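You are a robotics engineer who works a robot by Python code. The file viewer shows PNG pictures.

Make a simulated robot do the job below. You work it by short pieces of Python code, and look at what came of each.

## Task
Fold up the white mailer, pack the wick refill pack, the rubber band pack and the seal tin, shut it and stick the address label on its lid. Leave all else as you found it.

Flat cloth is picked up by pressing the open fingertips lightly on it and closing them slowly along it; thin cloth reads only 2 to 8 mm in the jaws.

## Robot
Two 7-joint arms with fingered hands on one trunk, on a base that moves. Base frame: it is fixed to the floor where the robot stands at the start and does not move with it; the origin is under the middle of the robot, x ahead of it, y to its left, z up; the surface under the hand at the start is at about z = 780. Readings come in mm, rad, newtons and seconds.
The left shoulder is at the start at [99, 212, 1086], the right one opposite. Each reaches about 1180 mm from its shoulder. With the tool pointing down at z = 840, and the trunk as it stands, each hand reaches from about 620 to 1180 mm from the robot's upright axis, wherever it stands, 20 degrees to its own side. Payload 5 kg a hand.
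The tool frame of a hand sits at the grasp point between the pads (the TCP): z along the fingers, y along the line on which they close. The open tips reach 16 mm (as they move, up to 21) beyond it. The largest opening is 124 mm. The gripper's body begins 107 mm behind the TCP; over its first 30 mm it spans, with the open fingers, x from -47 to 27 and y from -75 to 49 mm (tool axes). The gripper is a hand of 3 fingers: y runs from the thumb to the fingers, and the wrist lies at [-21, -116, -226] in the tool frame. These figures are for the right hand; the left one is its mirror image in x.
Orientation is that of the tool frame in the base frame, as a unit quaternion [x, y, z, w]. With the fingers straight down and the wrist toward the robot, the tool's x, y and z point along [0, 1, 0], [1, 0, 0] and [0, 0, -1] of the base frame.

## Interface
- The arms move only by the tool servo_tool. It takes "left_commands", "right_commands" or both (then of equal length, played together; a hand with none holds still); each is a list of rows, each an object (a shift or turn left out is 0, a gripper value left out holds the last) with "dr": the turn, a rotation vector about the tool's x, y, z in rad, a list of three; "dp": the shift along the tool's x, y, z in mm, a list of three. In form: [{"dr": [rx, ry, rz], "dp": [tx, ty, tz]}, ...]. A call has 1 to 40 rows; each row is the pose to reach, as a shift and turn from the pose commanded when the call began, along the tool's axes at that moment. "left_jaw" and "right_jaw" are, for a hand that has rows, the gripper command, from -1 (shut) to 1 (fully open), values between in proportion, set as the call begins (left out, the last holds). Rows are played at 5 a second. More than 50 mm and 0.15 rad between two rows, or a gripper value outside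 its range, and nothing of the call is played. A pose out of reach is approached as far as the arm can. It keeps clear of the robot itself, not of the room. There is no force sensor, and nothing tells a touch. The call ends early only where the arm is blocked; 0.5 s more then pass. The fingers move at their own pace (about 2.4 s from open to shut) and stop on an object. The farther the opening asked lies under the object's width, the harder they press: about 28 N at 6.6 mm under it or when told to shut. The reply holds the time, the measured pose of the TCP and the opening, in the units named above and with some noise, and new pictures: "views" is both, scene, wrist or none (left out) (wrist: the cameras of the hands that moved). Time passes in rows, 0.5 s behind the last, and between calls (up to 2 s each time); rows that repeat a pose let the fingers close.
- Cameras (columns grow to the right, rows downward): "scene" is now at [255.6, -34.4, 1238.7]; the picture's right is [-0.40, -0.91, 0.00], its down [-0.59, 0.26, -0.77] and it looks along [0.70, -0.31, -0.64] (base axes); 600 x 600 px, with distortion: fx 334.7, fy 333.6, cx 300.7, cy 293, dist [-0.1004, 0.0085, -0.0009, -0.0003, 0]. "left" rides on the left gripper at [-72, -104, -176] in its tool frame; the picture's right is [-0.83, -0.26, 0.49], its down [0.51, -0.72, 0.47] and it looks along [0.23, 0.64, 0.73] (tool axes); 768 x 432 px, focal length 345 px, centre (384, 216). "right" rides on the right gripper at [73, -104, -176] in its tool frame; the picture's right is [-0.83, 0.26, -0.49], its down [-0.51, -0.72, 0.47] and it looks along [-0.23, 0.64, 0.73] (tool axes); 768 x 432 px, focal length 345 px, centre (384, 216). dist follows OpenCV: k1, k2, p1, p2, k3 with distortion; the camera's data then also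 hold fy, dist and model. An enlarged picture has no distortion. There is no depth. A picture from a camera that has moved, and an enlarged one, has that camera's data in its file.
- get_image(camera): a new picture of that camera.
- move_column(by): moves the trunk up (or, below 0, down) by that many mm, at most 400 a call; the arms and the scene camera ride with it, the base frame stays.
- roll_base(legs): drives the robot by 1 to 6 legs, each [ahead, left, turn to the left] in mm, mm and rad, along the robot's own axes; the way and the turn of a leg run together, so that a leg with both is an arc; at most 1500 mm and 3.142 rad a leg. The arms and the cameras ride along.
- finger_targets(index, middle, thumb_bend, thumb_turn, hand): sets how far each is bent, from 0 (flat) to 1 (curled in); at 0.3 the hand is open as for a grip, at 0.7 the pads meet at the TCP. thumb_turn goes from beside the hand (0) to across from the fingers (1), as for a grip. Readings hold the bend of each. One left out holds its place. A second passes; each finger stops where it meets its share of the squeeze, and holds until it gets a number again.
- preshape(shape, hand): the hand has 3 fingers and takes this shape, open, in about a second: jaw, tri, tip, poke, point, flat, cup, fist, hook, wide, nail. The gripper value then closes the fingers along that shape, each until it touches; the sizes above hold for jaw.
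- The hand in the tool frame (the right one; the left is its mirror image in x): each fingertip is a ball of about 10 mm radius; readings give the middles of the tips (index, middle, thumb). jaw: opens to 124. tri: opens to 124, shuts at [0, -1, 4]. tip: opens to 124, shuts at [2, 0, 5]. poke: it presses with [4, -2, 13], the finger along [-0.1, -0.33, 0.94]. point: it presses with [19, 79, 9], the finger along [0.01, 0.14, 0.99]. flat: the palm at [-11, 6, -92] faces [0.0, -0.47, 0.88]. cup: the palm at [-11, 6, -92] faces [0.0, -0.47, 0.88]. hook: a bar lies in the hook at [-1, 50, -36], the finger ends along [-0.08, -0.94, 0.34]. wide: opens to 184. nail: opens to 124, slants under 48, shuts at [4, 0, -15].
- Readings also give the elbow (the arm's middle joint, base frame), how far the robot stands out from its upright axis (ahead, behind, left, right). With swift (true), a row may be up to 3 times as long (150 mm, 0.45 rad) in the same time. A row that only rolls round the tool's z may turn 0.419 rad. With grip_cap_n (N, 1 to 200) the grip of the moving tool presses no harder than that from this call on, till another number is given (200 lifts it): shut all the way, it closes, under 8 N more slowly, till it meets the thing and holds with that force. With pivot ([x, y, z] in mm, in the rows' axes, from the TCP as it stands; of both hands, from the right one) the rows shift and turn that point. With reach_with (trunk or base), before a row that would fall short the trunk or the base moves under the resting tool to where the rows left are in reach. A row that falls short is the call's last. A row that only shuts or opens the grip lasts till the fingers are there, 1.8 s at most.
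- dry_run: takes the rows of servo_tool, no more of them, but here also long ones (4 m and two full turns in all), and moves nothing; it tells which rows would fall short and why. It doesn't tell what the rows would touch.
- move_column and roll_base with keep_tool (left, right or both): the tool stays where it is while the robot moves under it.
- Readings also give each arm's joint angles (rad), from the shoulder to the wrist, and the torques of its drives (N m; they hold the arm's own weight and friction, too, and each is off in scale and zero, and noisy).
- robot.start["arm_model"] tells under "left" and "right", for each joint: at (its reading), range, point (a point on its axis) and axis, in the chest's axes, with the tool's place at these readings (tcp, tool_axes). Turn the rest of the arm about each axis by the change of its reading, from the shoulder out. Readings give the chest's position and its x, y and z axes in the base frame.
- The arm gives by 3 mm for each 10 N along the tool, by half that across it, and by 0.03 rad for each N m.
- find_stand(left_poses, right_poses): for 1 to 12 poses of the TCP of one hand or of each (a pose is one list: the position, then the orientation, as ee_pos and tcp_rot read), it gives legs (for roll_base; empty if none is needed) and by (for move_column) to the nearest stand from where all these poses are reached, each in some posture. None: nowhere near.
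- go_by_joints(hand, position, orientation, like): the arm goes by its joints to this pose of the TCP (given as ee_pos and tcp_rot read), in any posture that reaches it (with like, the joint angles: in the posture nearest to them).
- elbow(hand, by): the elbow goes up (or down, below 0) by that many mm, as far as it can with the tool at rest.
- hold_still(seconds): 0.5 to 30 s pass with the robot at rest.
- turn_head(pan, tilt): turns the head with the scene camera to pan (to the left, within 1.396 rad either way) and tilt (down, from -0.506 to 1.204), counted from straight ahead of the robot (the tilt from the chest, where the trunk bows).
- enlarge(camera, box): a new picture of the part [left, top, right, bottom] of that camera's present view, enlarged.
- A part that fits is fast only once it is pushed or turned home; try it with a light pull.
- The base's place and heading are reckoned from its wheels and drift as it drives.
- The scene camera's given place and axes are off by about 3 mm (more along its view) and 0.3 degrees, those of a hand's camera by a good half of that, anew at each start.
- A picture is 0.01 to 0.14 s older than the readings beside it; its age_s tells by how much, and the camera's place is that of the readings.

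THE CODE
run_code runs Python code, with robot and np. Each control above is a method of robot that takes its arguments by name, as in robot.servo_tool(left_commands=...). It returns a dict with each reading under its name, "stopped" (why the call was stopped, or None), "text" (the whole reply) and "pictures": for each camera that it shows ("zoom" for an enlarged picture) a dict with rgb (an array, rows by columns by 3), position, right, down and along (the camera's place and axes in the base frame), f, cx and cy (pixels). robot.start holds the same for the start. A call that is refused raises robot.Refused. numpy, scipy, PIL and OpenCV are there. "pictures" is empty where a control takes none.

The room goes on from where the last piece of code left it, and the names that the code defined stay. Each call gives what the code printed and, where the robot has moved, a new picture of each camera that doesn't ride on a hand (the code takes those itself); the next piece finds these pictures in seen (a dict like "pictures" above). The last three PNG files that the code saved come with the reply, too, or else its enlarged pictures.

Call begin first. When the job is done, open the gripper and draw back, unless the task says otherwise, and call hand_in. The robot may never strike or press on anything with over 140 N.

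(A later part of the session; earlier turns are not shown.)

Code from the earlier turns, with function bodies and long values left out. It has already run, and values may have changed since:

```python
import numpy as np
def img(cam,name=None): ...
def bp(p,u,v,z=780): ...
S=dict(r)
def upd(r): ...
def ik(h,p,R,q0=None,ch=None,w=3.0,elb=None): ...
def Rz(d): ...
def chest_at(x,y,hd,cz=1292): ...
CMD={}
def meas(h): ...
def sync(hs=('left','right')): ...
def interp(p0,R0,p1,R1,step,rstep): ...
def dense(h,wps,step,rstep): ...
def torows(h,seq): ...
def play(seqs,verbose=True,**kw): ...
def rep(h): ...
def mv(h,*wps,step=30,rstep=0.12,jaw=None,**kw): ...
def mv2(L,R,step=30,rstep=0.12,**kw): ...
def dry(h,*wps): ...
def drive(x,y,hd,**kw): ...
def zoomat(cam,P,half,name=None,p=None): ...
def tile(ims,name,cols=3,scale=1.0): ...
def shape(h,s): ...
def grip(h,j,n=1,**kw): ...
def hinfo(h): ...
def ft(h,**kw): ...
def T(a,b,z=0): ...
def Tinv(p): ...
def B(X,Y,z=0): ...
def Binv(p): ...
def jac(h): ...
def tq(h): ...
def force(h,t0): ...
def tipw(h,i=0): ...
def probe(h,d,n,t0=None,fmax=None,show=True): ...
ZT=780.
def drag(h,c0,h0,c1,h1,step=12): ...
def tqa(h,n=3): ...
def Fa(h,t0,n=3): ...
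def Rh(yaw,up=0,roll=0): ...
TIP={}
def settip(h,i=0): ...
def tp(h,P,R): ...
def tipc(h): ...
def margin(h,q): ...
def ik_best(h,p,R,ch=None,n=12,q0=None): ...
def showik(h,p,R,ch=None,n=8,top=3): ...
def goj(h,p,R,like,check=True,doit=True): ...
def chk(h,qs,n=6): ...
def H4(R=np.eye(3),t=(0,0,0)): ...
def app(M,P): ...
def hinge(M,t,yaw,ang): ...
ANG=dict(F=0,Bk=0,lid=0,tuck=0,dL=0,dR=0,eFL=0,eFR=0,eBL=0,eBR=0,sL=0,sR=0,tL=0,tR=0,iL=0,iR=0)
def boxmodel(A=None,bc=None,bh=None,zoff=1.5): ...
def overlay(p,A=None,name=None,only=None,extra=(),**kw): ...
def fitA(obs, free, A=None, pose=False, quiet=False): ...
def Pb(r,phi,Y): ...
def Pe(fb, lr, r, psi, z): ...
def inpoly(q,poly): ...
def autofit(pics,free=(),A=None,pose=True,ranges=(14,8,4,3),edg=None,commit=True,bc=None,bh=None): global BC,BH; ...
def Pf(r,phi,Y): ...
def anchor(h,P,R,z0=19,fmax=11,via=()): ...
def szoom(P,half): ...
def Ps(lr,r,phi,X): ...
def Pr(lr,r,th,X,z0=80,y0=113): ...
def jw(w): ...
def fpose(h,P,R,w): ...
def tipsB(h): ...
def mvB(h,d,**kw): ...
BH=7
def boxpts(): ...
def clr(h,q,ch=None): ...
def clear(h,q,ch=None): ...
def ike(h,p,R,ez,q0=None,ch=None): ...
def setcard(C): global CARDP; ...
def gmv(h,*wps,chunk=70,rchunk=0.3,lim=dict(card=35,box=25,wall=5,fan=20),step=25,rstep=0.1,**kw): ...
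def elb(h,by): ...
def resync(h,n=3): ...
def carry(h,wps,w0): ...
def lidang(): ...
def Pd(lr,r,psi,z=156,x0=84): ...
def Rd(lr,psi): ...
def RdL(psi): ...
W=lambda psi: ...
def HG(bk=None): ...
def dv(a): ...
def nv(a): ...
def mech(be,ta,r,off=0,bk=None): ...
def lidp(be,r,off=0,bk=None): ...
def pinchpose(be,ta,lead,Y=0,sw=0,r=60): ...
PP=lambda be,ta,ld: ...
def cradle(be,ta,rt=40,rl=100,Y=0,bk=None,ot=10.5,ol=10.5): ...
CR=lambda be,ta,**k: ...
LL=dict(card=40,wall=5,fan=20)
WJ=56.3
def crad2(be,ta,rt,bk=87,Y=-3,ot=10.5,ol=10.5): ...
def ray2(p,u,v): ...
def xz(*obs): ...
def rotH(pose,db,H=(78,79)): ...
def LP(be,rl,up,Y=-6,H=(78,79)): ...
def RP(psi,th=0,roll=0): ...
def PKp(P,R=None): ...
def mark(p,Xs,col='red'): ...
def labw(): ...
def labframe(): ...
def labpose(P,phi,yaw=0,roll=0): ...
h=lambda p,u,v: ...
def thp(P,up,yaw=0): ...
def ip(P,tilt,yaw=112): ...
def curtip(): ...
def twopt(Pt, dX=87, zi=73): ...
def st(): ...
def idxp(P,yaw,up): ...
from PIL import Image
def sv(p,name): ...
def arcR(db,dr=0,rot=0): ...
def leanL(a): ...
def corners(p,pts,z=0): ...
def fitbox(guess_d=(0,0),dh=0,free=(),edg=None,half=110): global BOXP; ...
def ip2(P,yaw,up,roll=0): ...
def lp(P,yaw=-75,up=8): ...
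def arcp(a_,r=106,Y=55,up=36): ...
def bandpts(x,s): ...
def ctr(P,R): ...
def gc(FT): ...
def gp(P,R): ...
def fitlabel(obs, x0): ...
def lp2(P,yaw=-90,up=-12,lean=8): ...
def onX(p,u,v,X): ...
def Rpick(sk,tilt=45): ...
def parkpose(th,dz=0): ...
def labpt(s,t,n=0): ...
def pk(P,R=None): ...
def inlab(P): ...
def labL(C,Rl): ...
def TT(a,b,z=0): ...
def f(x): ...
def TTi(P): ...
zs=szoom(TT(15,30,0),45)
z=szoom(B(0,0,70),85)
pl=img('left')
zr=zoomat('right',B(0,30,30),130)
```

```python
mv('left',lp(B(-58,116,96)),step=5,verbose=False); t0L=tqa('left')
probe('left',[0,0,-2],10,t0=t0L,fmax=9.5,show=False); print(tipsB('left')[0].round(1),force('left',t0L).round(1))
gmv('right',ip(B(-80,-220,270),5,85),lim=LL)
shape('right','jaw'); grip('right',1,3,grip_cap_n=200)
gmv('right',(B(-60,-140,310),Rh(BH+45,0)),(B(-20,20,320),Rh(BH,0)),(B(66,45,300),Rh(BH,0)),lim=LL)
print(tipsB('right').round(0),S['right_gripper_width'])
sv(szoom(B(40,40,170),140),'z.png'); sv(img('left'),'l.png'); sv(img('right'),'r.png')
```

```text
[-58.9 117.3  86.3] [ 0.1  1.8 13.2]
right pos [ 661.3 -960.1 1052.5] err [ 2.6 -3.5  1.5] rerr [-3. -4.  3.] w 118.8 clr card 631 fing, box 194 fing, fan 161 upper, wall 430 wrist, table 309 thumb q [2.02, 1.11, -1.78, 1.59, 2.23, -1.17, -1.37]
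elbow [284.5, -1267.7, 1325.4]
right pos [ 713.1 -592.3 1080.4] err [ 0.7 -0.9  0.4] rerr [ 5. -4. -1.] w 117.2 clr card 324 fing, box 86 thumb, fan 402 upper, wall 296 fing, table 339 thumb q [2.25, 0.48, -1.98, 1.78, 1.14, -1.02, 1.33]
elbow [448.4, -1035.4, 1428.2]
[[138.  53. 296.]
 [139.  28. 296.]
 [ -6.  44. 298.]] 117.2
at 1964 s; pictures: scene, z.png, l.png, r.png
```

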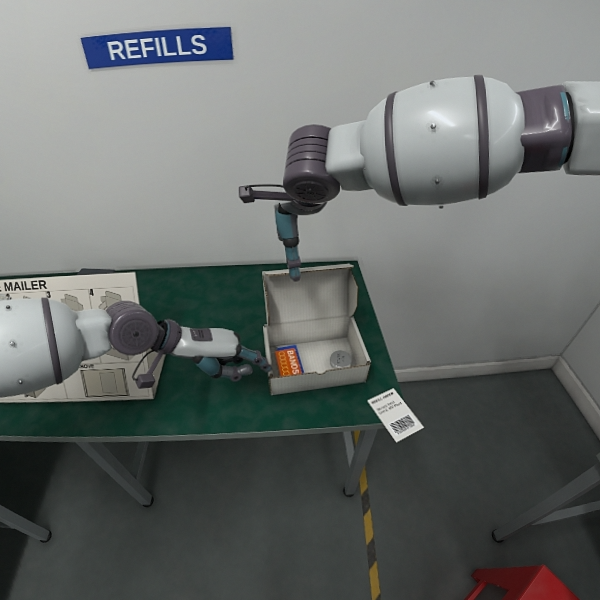

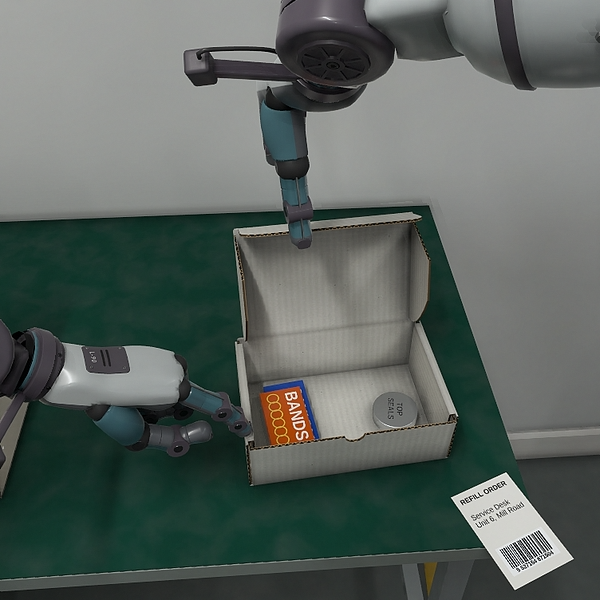

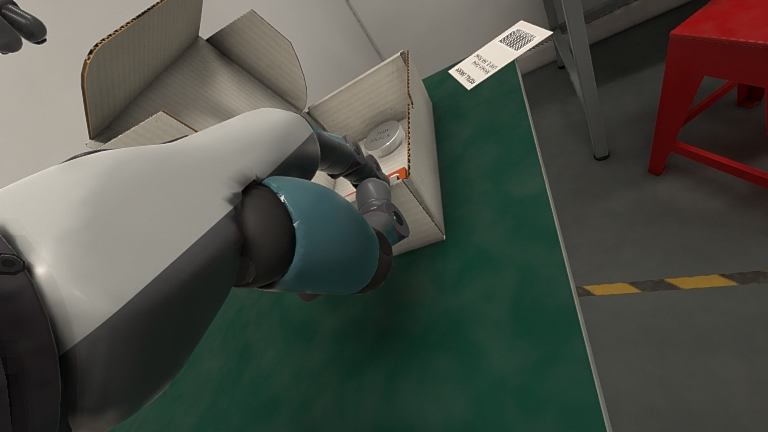

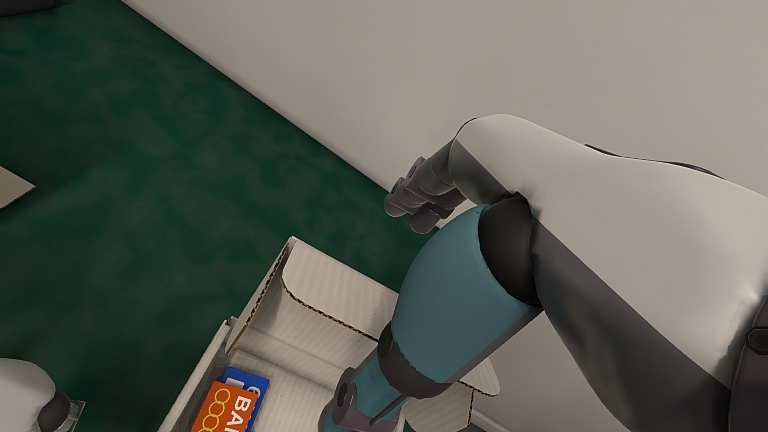

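```python
def FP(be,rl,up=0,Y=48,w=123,off=11.0,H=(81,79)):
    f=np.array(H)+rl*dv(be)+off*nv(be); return fpose('right',B(f[0],Y,f[1]),Rh(BH,up),w)
print(Binv(FP(112,126)[0]))
mv('right',fpose('right',B(143,48,260),Rh(BH,0),123),fpose('right',B(143,48,203),Rh(BH,0),123),step=12,verbose=False)
ims=[Image.fromarray(szoom(B(-57,113,80),40)['rgb'])]
for be in [102,92,83,75]:
    mv('right',FP(be,126),step=7,verbose=False); st()
    if be!=102: ims.append(Image.fromarray(szoom(B(10,20,130),120)['rgb']))
tile(ims,'t.png',2,0.8); sv(img('left'),'l.png'); sv(img('right'),'r.png')
```

```text
[ 66.9  52.  196.3]
[121.   59.2 201.9] [-10.7  -2.1   4.2] [[-57.0, 117.0, 87.0], [-73.0, 158.0, 112.0]] [ 0.7  0.  13.2]
[ 93.   57.8 204.9] [-7.9 -1.3  3.5] [[-58.0, 116.0, 87.0], [-73.0, 159.0, 111.0]] [ 0.1  1.3 12.3]
[ 83.6  58.4 209.7] [-9.4 -2.7  6.3] [[-58.0, 116.0, 87.0], [-73.0, 158.0, 111.0]] [-0.   1.  12.3]
[ 60.2  59.  208.5] [-8.8 -2.   4.7] [[-58.0, 116.0, 87.0], [-73.0, 158.0, 111.0]] [ 0.3  0.9 12.4]
at 1979 s; pictures: scene, t.png, l.png, r.png
```

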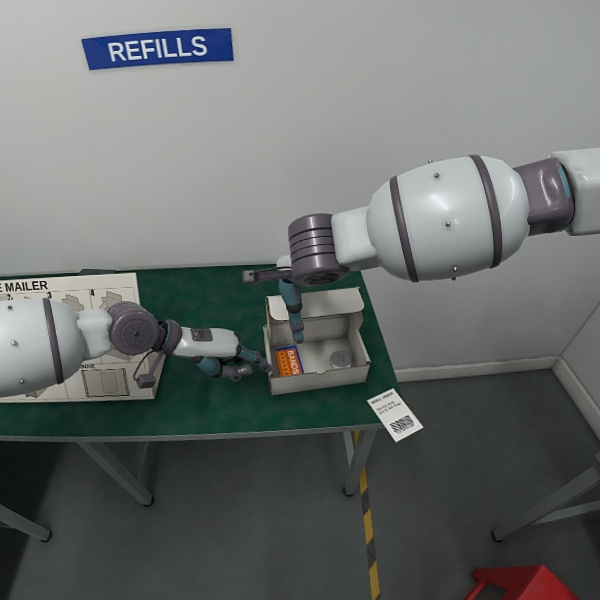

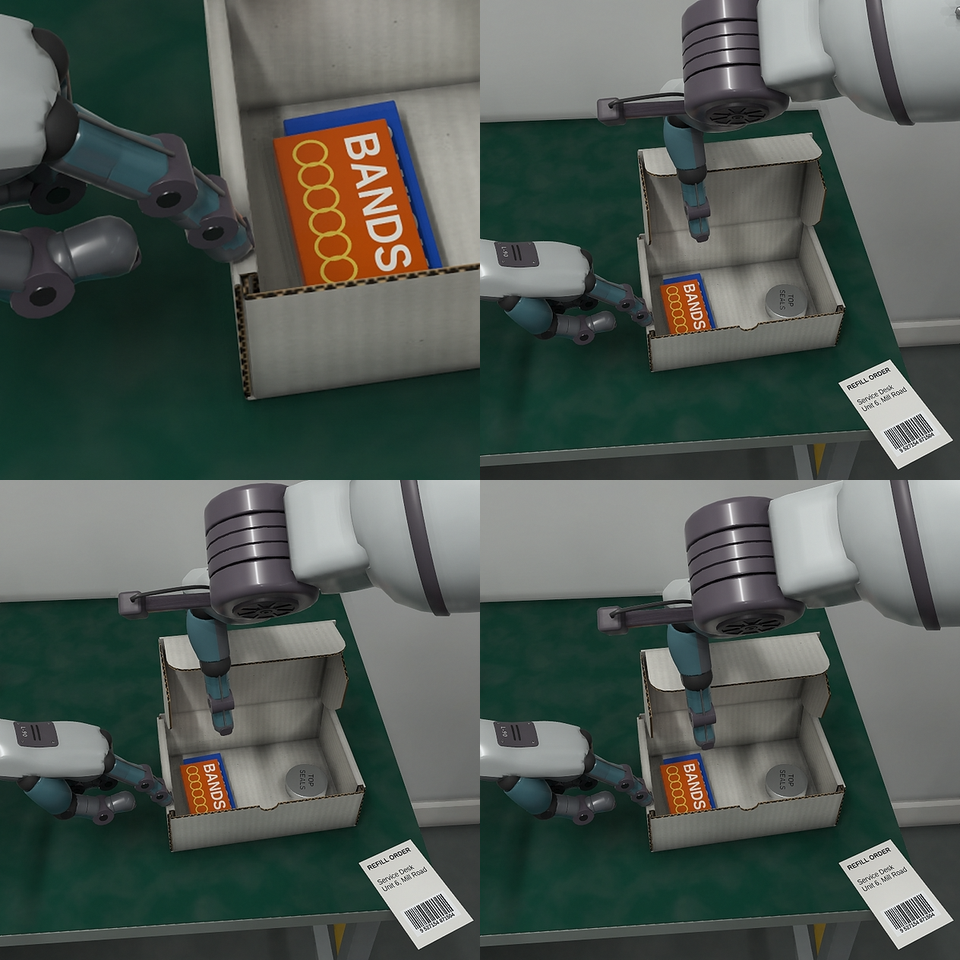

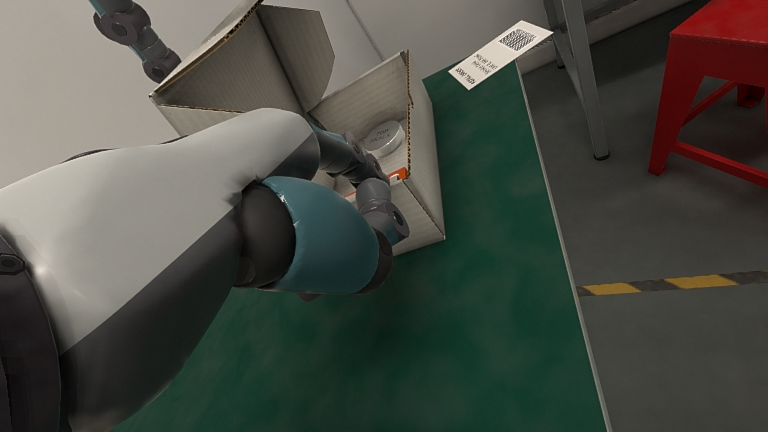

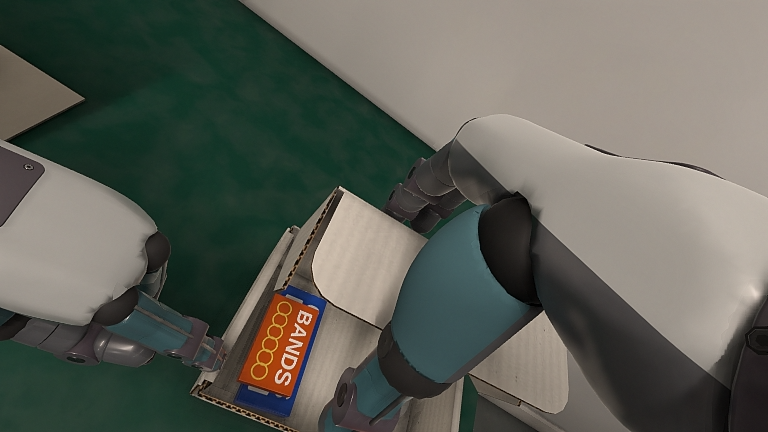

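```python
ims=[]
for be,rl,up in [(67,120,-5),(59,110,-10),(52,100,-14)]:
    mv('right',FP(be,rl,up),step=7,rstep=0.05,verbose=False); st()
    if be!=67: ims.append(Image.fromarray(szoom(B(10,0,110),100)['rgb']))
tile(ims,'t.png',2,0.9); sv(img('left'),'l.png'); sv(img('right'),'r.png')
```

```text
[ 36.3  58.7 195.6] [-7.6 -1.9  5.8] [[-58.0, 116.0, 87.0], [-74.0, 158.0, 112.0]] [-0.5  0.9 13.3]
[ 26.2  57.8 181. ] [-7.8 -1.9  7.5] [[-58.0, 116.0, 87.0], [-73.0, 159.0, 112.0]] [ 0.1 -0.8 12.5]
[ 28.9  60.4 168.3] [-5.8 -0.9  5.4] [[-58.0, 117.0, 87.0], [-73.0, 159.0, 112.0]] [-0.  -0.4 12.8]
at 1985 s; pictures: scene, t.png, l.png, r.png
```

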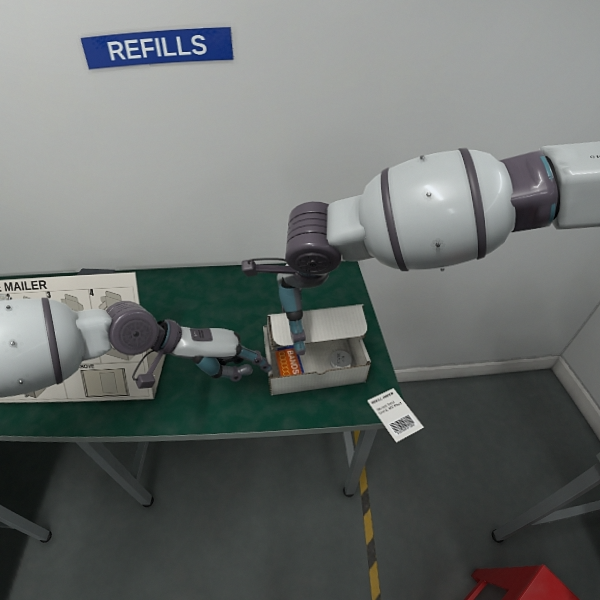

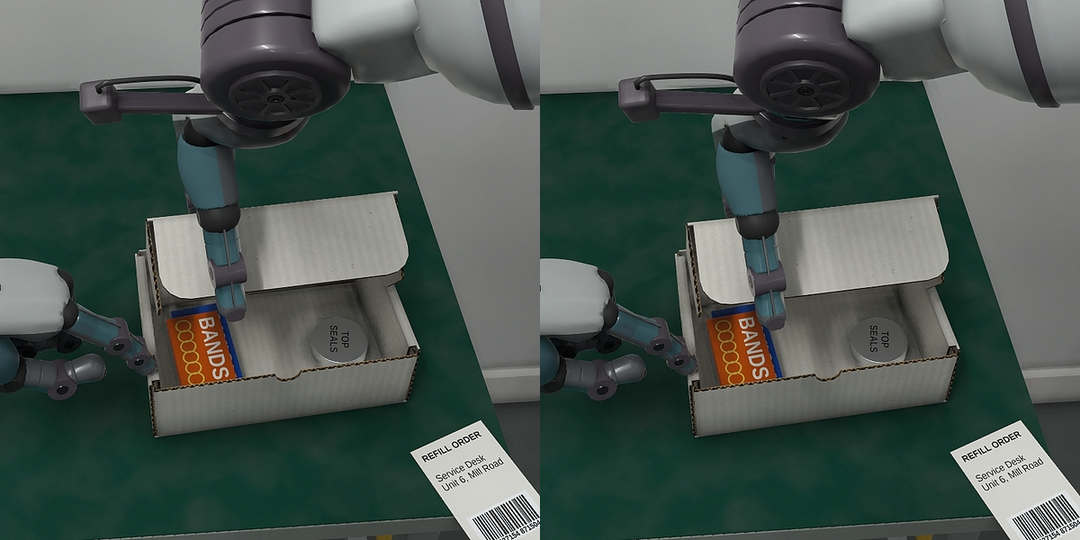

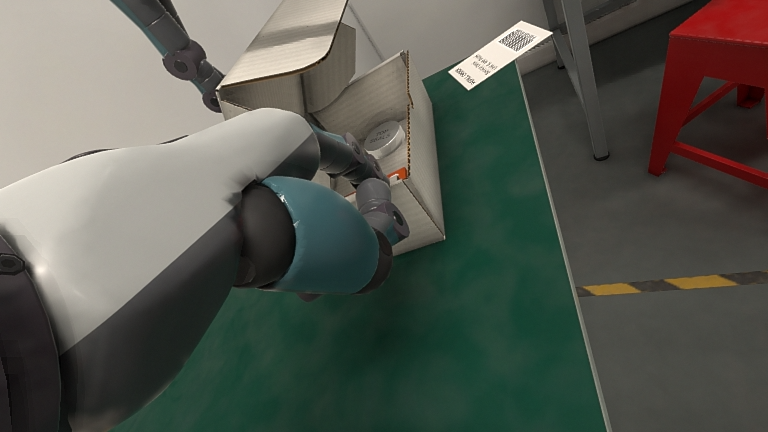

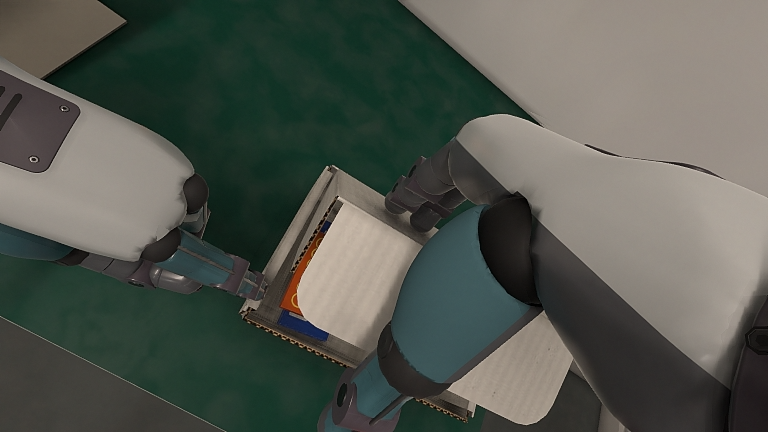

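```python
mv('right',FP(52,98,-14,w=90),step=6,verbose=False,jaw=jw(90)); st()
mv('right',FP(51,96,-14,w=70),step=4,verbose=False,jaw=jw(70)); st()
mv('right',FP(50,95,-12,w=57.8),step=3,verbose=False,jaw=jw(56)); st()
print(S['right_gripper_width'],tipsB('right').round(1))
z=szoom(B(0,0,110),100); pl=img('left')
autofit([z,pl],free=['lid','tuck','Bk','F'],A={'lid':43,'tuck':84,'Bk':87,'F':86},edg={'front':[0,1,2,3],'sL':[1,3],'sR':[1],'lid':[1,3],'tuck':[0,1,2,3,4,5,6]},ranges=(12,8,5,3),pose=True)
overlay(z,ANG,'c.png',only=['lid','tuck','front','s']); overlay(pl,ANG,'l.png',only=['lid','tuck','front','s'])
```

```text
[ 35.1  58.4 164.1] [-6.4 -1.2  4.6] [[-57.0, 117.0, 87.0], [-73.0, 159.0, 112.0]] [ 0.1  0.3 13. ]
[ 36.8  58.9 160.4] [-7.1 -0.4  4.3] [[-58.0, 116.0, 88.0], [-73.0, 159.0, 111.0]] [ 0.3  0.3 11.8]
[ 36.1  56.6 160.5] [-9.2 -0.2  5.4] [[-58.0, 116.0, 88.0], [-73.0, 158.0, 111.0]] [ 0.6 -0.7 11.6]
69.0 [[ 36.1  56.6 160.5]
 [ 43.2  35.2 157.5]
 [-45.   49.7 177. ]]
fit {'lid': 39.0, 'tuck': 93.2, 'Bk': 87.6, 'F': 88.1} [ 659.1 -653.    13.2] n 285 med 1.23
at 1989 s; pictures: scene, c.png, l.png
```

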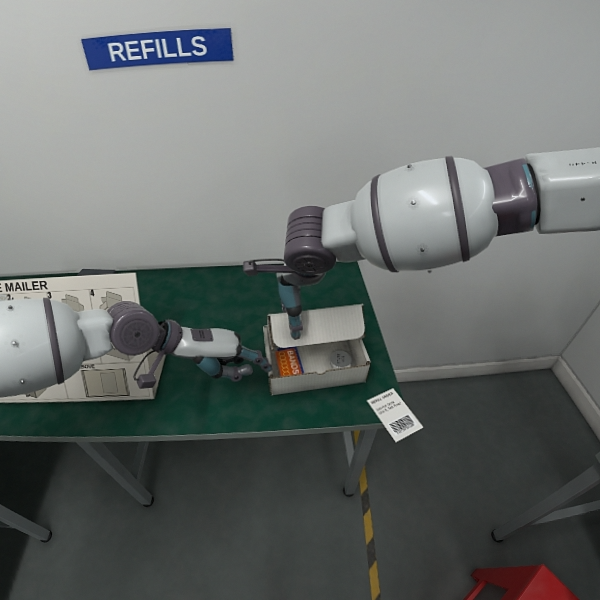

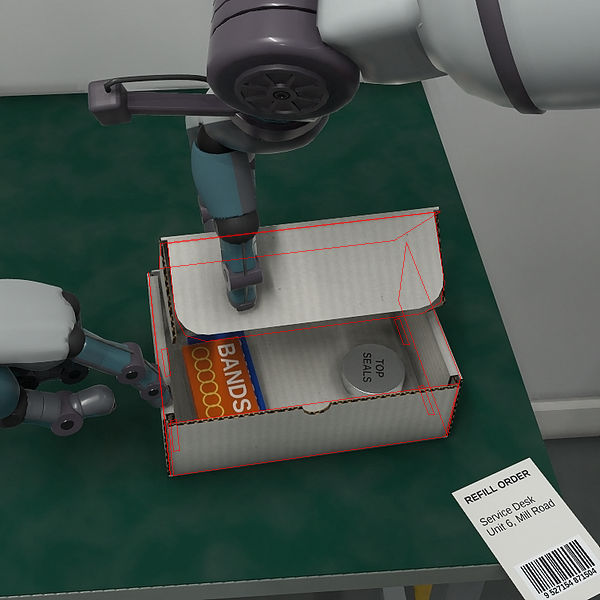

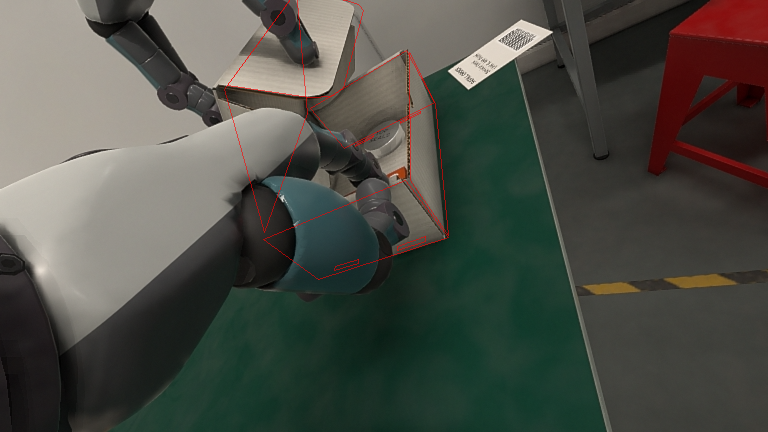

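```python
upd(robot.hold_still(seconds=1)); print(S['right_gripper_width'],tipsB('right').round(1))
ims=[]
for be,ta,rt in [(45,90,40),(38,96,40)]:
    pose,rl,up=crad2(be,ta,rt,bk=87,Y=50); mv('right',pose,step=4,rstep=0.04,verbose=False); st()
print(S['right_gripper_width'],tipsB('right').round(1))
z=szoom(B(0,0,100),95); pl=img('left')
autofit([z,pl],free=['lid','tuck'],A={'lid':54,'tuck':98},edg={'front':[0,1,2,3],'sL':[1,3],'sR':[1],'lid':[1,3],'tuck':[0,1,2,3,4,5,6]},ranges=(12,8,5,3),pose=True)
overlay(z,ANG,'c.png',only=['lid','tuck','front','s']); sv(zoomat('left',B(-60,20,110),130),'l.png')
P_,_=boxmodel(); print('tip',Binv(P_['tuck'][3]).round(1),'wall top',Binv(P_['front'][1]).round(1))
```

```text
61.8 [[ 33.7  61.4 159.9]
 [ 39.7  37.7 158.2]
 [-41.8  53.3 176.8]]
[ 22.7  58.1 154.9] [-9.3  0.4  8.7] [[-58.0, 119.0, 88.0], [-73.0, 162.0, 111.0]] [ 0.7 -0.8 10.8]
[ 16.4  56.9 146.9] [-10.5  -1.1   8. ] [[-57.0, 120.0, 87.0], [-73.0, 162.0, 111.0]] [ 1.  -0.7 11.5]
56.0 [[ 16.4  56.9 146.9]
 [ 22.   33.6 147.6]
 [-55.   49.5 144.2]]
fit {'lid': 51.2, 'tuck': 103.8} [ 658.8 -652.2   13. ] n 304 med 1.01
tip [-64.7 -80.  110.4] wall top [-78. 113.  76.]
at 1993 s; pictures: scene, c.png, l.png
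```

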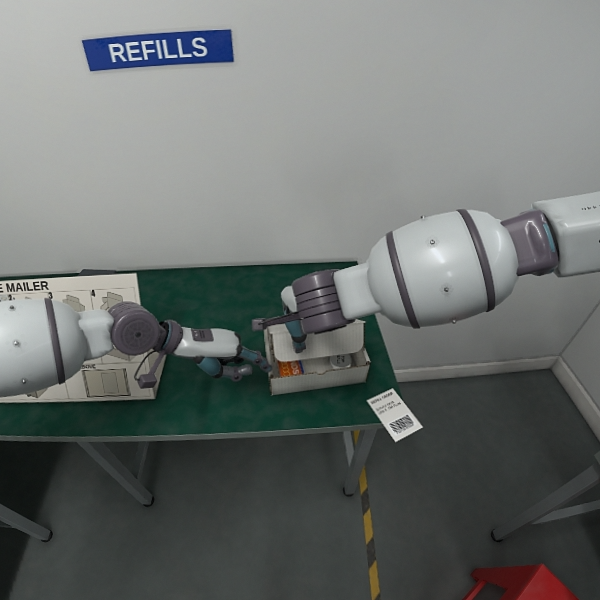

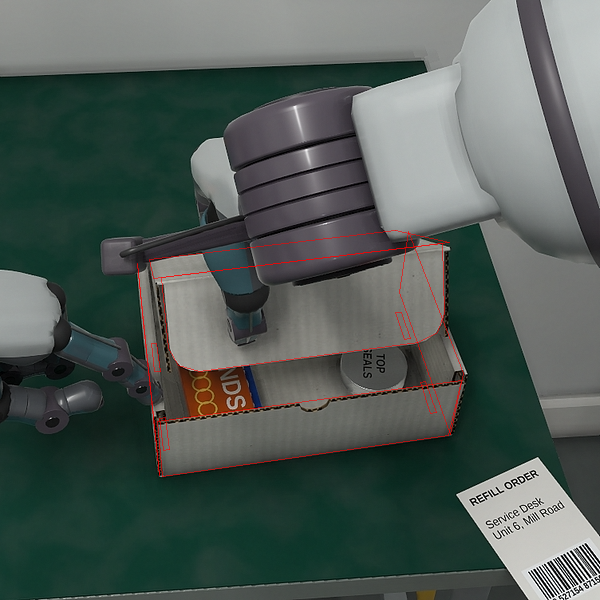

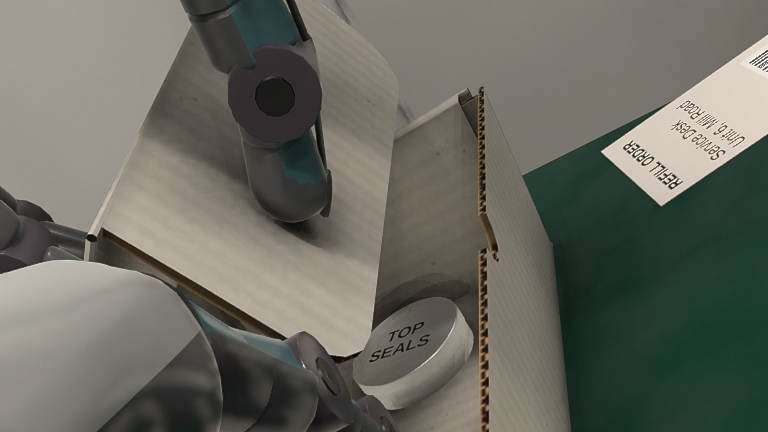

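```python
P0=CMD['right']; print(Binv(P0[0]).round(0),Binv(rotH(P0,10)[0]).round(0))
assert Binv(rotH(P0,10)[0])[2]<Binv(P0[0])[2]
ims=[]
for db in [8,12,16,20]:
    mv('right',rotH(P0,db,(79,79)),step=4,rstep=0.04,verbose=False); st()
    ims.append(Image.fromarray(zoomat('left',B(-70,20,90),110)['rgb']))
tile(ims,'t.png',2,0.7); sv(szoom(B(0,0,80),90),'z.png'); print(tipsB('right').round(1))
```

```text
[-24.  49. 145.] [-34.  49. 126.]
[  7.3  56.9 135.2] [-7.6 -1.7  5.8] [[-57.0, 120.0, 87.0], [-73.0, 161.0, 112.0]] [ 0.4  0.4 12.2]
[  4.1  57.4 129.4] [-7.  -2.8  4.9] [[-57.0, 118.0, 87.0], [-73.0, 161.0, 111.0]] [ 0.7  0.5 11.9]
[  1.8  55.4 126.1] [-2.7 -0.2  1.6] [[-58.0, 118.0, 87.0], [-73.0, 161.0, 111.0]] [-0.4  1.  12.3]
[ -0.2  56.1 119.8] [-0.7 -1.1 -0.5] [[-57.0, 119.0, 87.0], [-73.0, 161.0, 111.0]] [ 0.7 -0.3 11.3]
[[ -0.2  56.1 119.8]
 [ -0.6  32.5 119.8]
 [-71.3  47.6  90. ]]
at 1998 s; pictures: scene, t.png, z.png
```

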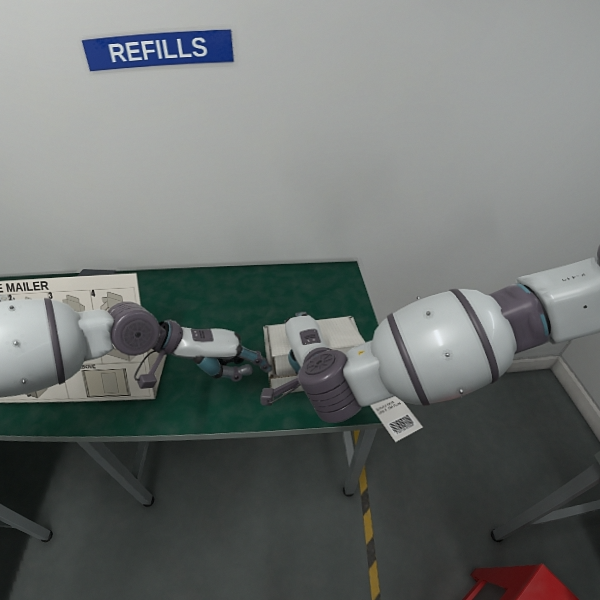

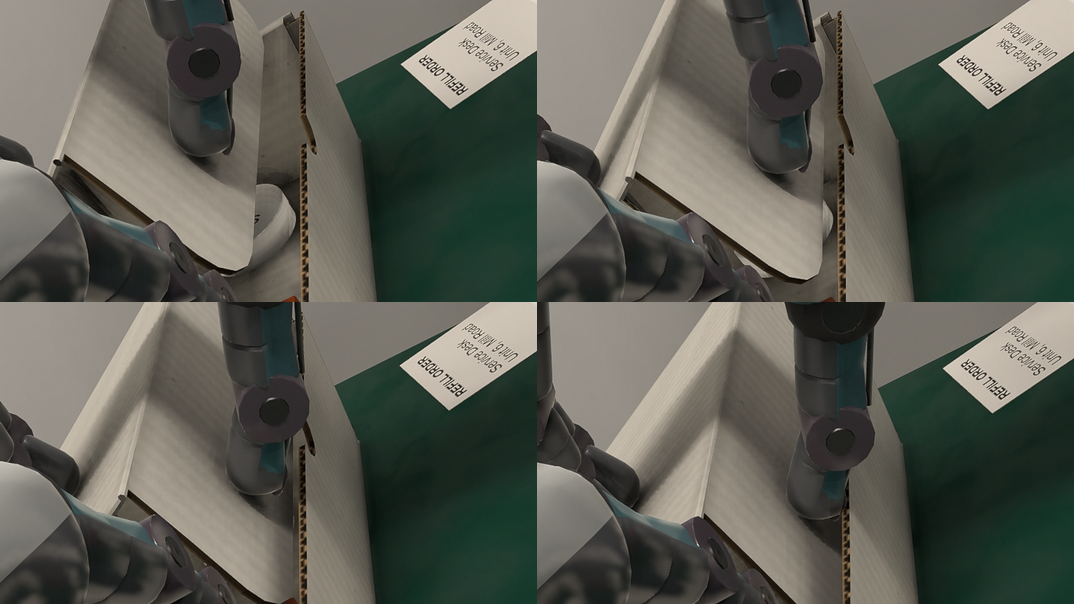

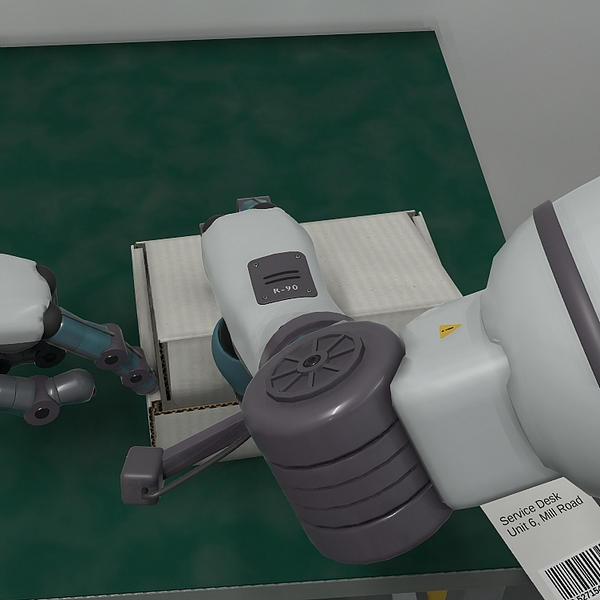

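```python
p,R=CMD['right']; fc=p+R@np.array([-4,(WJ+1.5)/2+10,4.6]); print(Binv(fc))
def FPw(P,up): return fpose('right',P,Rh(BH,up),WJ+1.5)
mv('right',FPw(fc,15),FPw(fc,0),FPw(fc,-14),step=6,rstep=0.06,verbose=False); st()
a=zoomat('left',B(-70,20,90),110)
mv('right',LP(20,95,-14,Y=25,H=(79,79)),LP(18,104,-14,Y=0,H=(79,79)),step=6,verbose=False); t0R=tqa('right'); st()
mv('right',LP(14,104,-14,Y=0,H=(79,79)),LP(10,104,-14,Y=0,H=(79,79)),step=3,verbose=False); st()
b=zoomat('left',B(-70,20,90),110)
tile([Image.fromarray(x['rgb']) for x in (a,b)],'u.png',1,0.9); sv(szoom(B(0,0,70),90),'z.png')
```

```text
[ -2.9  45.2 117.5]
[ -2.   55.4 119.2] [-8.8 -1.4  7.1] [[-57.0, 118.0, 86.0], [-73.0, 161.0, 111.0]] [ 0.1  0.1 11.8]
[-13.7  11.4 124. ] [ 0.4 -0.   0.5] [[-58.0, 119.0, 88.0], [-73.0, 161.0, 112.0]] [-0.1  0.7 12.8]
[-20.1  10.8 109.6] [ 2.   0.5 -0.3] [[-57.0, 118.0, 87.0], [-73.0, 161.0, 111.0]] [ 1.3 -0.  11. ]
at 2006 s; pictures: scene, u.png, z.png
```

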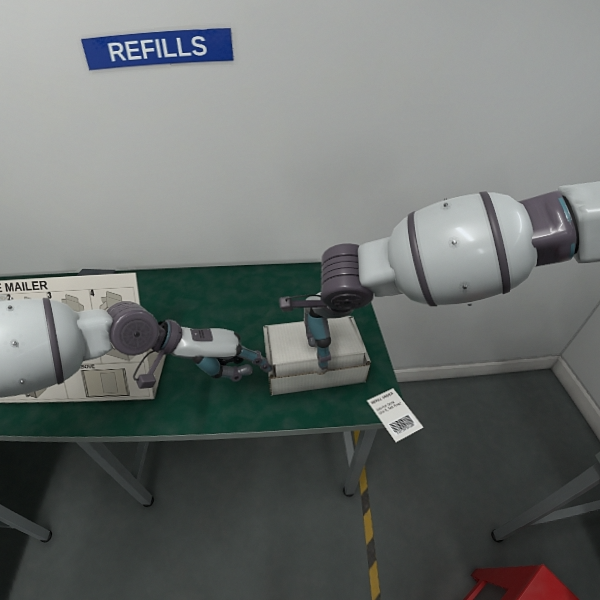

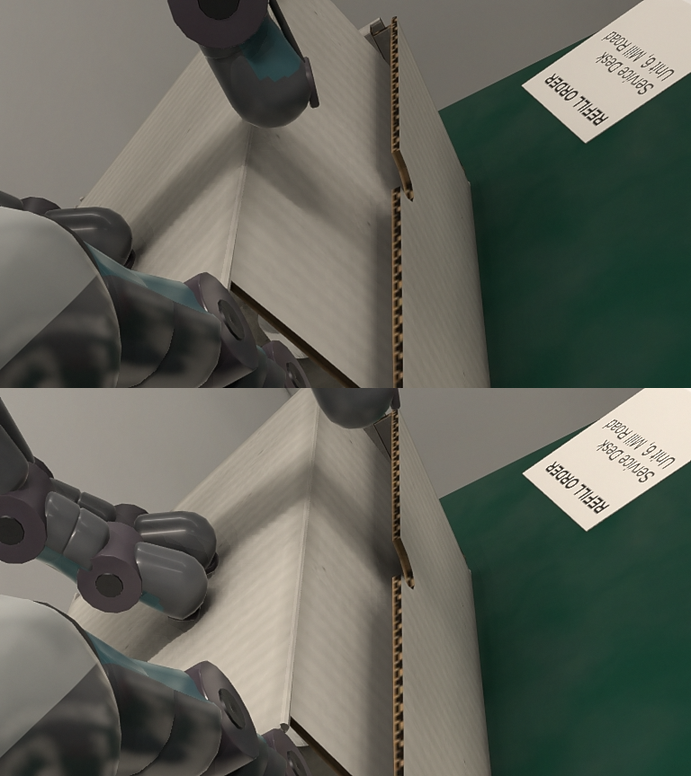

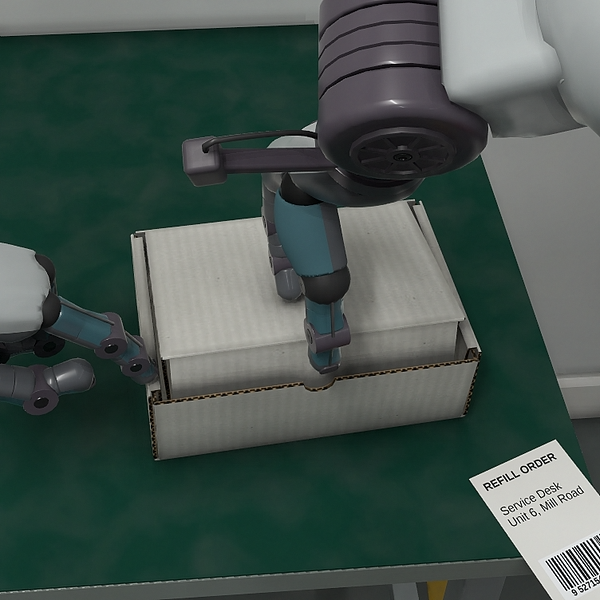

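```python
p,R=CMD['left']
mv('left',(p+[0,0,12],R),(p+Rz(BH)@np.array([0,20,45]),R),step=6,verbose=False)
t0R=tqa('right')
mv('right',LP(6,104,-14,Y=0,H=(79,79)),LP(3,104,-14,Y=0,H=(79,79)),step=3,verbose=False); st()
probe('right',[0,0,-1.5],14,t0=t0R,fmax=11)
sv(szoom(B(0,0,70),85),'z.png'); sv(zoomat('left',B(-40,20,70),150),'l.png')
```

```text
[-24.   10.8  97.5] [-1.3  0.   3. ] [[-58.0, 142.0, 124.0], [-73.0, 182.0, 151.0]] [-0.4  0.7  1.4]
[ 598.5 -662.   887.3] [ 2.6 -0.7  2.1] F [-0.2  0.3  0.9] tips z [875.7 875.3 896.5] 56.0
[ 598.5 -662.   885.8] [ 2.  -0.7  1.9] F [0.7 1.  1.5] tips z [874.8 873.7 894.8] 56.9
[ 598.5 -662.   884.3] [ 1.3 -1.1  2.6] F [0.1 0.8 1.3] tips z [871.8 872.8 894. ] 56.1
[ 598.5 -662.   882.8] [ 2.  -1.4  1.5] F [-0.2 -0.1  0.6] tips z [871.2 870.2 891.4] 57.0
[ 598.5 -662.   881.3] [ 1.3 -1.7  1.8] F [1.2 1.1 0.3] tips z [870.  869.  890.2] 57.1
[ 598.5 -662.   879.8] [ 1.6 -1.4  3.2] F [ 0.5 -0.5  4.2] tips z [869.6 869.1 890. ] 56.2
[ 598.5 -662.   878.3] [2.6 0.2 2.6] F [ 0.5 -0.1  5.7] tips z [868.  867.  887.8] 56.3
[ 598.5 -662.   876.8] [2.7 0.3 4.4] F [-0.2 -0.9  9.4] tips z [867.7 867.4 888. ] 56.0
[ 598.5 -662.   875.3] [2.6 0.6 5.1] F [ 0.7 -0.2 10.5] tips z [867.5 866.7 887. ] 56.4
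[ 598.5 -662.   873.8] [ 3.8 -0.8  8.3] F [ 0.4 -1.7 15.2] tips z [869.7 868.6 888.5] 56.2
at 2017 s; pictures: scene, z.png, l.png
```

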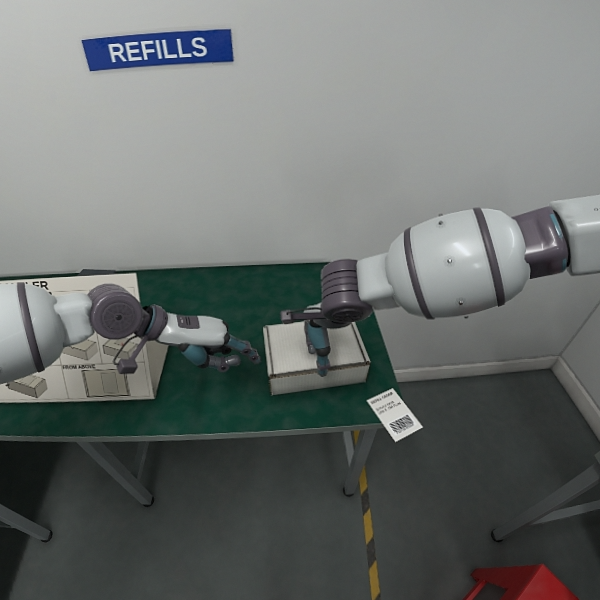

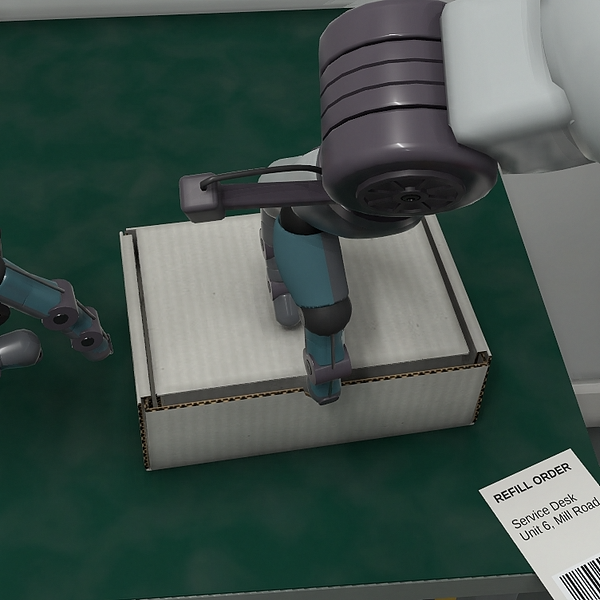

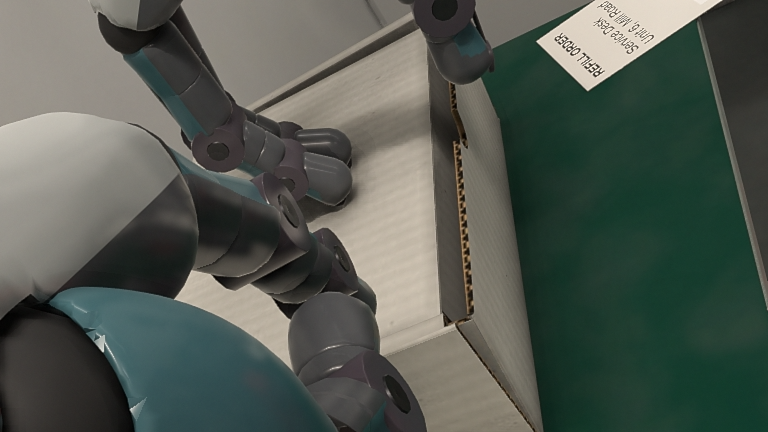

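```python
mvB('right',[0,0,12],step=3,verbose=False); 
gmv('right',(B(-70,-60,200),Rh(BH+20,-5)),(B(-60,-200,220),Rh(BH+70,0)),lim=LL)
upd(robot.hold_still(seconds=2))
z=szoom(B(0,0,60),80); pl=img('left'); pr=img('right')
autofit([z],free=['lid','Bk','F'],A={'lid':93,'tuck':84,'Bk':87,'F':87},edg={'front':[0,1,2,3],'sL':[0,1,2,3],'sR':[1],'lid':[0,1,2,3]},ranges=(6,4,3),pose=True)
sv(z,'z.png'); sv(zoomat('right',B(0,-60,60),150),'r.png'); sv(zoomat('left',B(-40,80,60),110),'l.png')
```

```text
right pos [ 647.9 -861.9 1001.9] err [ 2.5 -1.3  1.9] rerr [ 6. -4. -1.] w 57.3 clr card 529 fing, box 98 fing, fan 179 upper, wall 430 palm, table 261 thumb q [2.07, 1.03, -1.94, 1.72, 2.15, -0.87, -0.96]
elbow [315.8, -1243.8, 1336.3]
fit {'lid': 93.7, 'Bk': 87.9, 'F': 86.5} [ 658.6 -652.6   13. ] n 248 med 0.04
at 2026 s; pictures: scene, z.png, r.png, l.png
```

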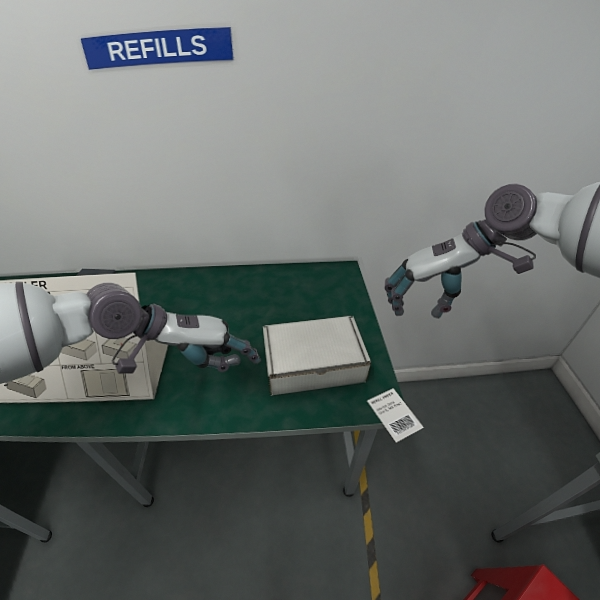

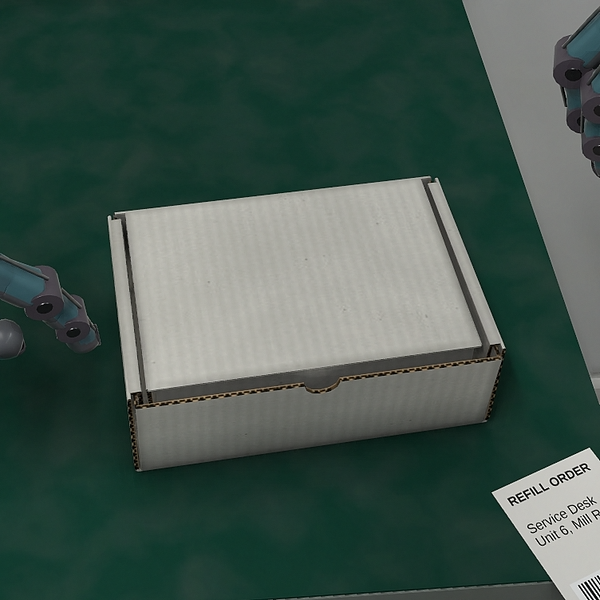

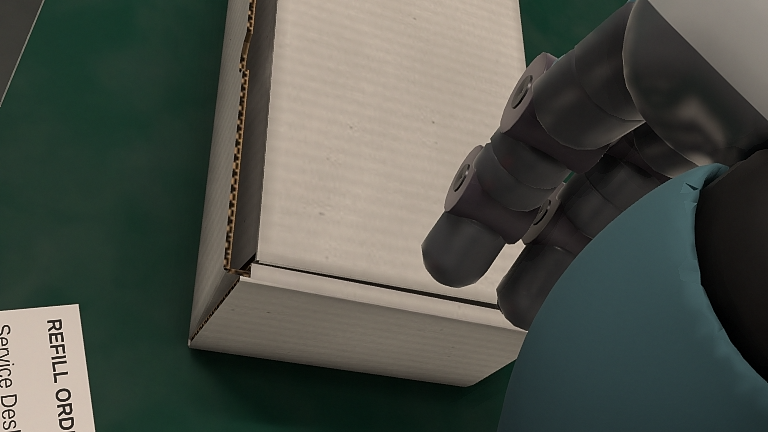

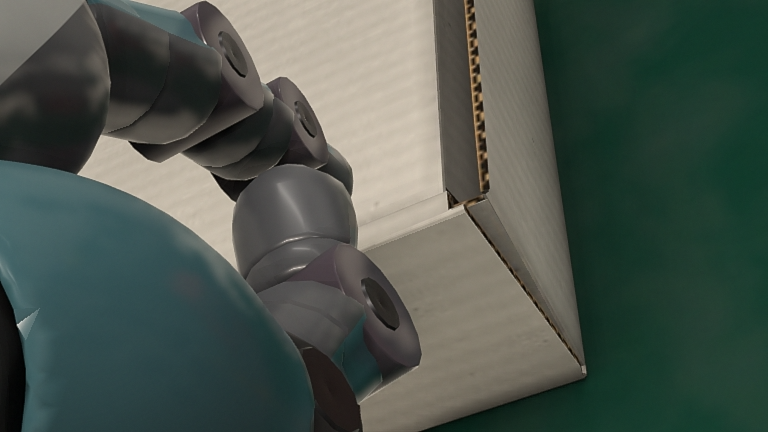

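```python
p,R=CMD['left']; gmv('left',(p+Rz(BH)@np.array([0,50,70]),R),lim=LL)
gmv('right',(B(-40,-80,220),Rh(BH+35,0)),(B(0,32,190),Rh(BH,0)),lim=LL)
shape('right','wide'); grip('right',1,6,grip_cap_n=200); upd(robot.hold_still(seconds=1))
FW=np.array(S['right_fingertips']); print(FW,S['right_gripper_width'])
upd(robot.hold_still(seconds=1)); print(np.array(S['right_fingertips']))
sv(img('left'),'l.png')
```

```text
left pos [ 539.6 -403.2  962.9] err [-0.1  0.8 -0.3] rerr [-2. -3.  0.] w 119.2 clr card 126 palm, box 137 fing, fan 906 fing, wall 472 palm, table 212 thumb q [1.66, 1.23, -1.57, 2.01, 1.78, -0.67, -0.56]
elbow [144.7, 3.0, 1253.6]
right pos [ 653.3 -622.3  970. ] err [ 1.9 -0.9  0. ] rerr [ 4. -1.  1.] w 57.1 clr card 326 fing, box -18 fing, fan 320 upper, wall 362 fing, table 228 thumb q [2.04, 0.57, -1.97, 1.94, 0.85, -1.07, 1.49]
elbow [447.4, -1076.0, 1348.1]
[[   8.7  101.1  -18.6]
 [ -15.3  101.6  -18.1]
 [  -0.3 -103.3  -18.7]] 184.1
[[   8.7  101.1  -18.6]
 [ -15.3  101.6  -18.1]
 [  -0.3 -103.3  -18.7]]
at 2039 s; pictures: scene, l.png
```

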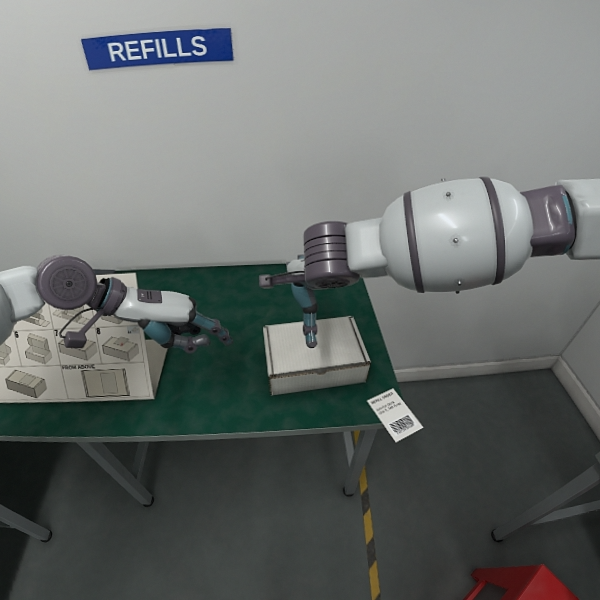

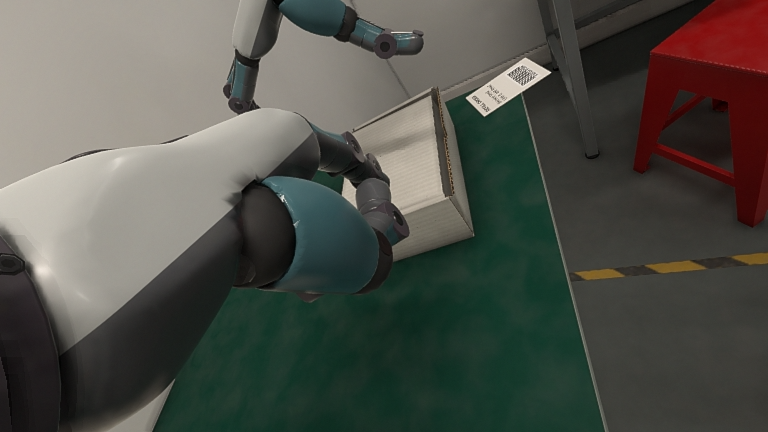

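```python
mv('right',(B(0,32,110),Rh(BH,0)),step=15,verbose=False); t0R=tqa('right')
mv('right',(B(-1,32,75),Rh(BH,0)),step=6,verbose=False); st()
mv('right',(B(-1,32,62),Rh(BH,0)),step=3,verbose=False); st()
a=zoomat('left',B(-20,32,80),170)
grip('right',0.62,10,grip_cap_n=10); print(S['right_gripper_width'],tipsB('right').round(1)); st()
b=zoomat('left',B(-20,32,80),170)
tile([Image.fromarray(x['rgb']) for x in (a,b)],'u.png',1,0.9); sv(szoom(B(0,0,70),85),'z.png')
```

```text
[101.8  39.1  95.8] [ 1.2  1.3 -2.9] [[-58.0, 192.0, 193.0], [-73.0, 232.0, 219.0]] [-0.5  1.2  2.7]
[103.7  37.7  82.5] [-0.  -0.  -0.4] [[-58.0, 192.0, 193.0], [-73.0, 232.0, 219.0]] [-1.1  1.2  3. ]
162.7 [[ 91.1  36.9  74. ]
 [ 91.4  13.3  71.9]
 [-89.8  30.8  72.3]]
[91.1 36.9 74. ] [0.2 1.  0.9] [[-58.0, 192.0, 193.0], [-73.0, 232.0, 219.0]] [-0.6  1.4  3. ]
at 2047 s; pictures: scene, u.png, z.png
```

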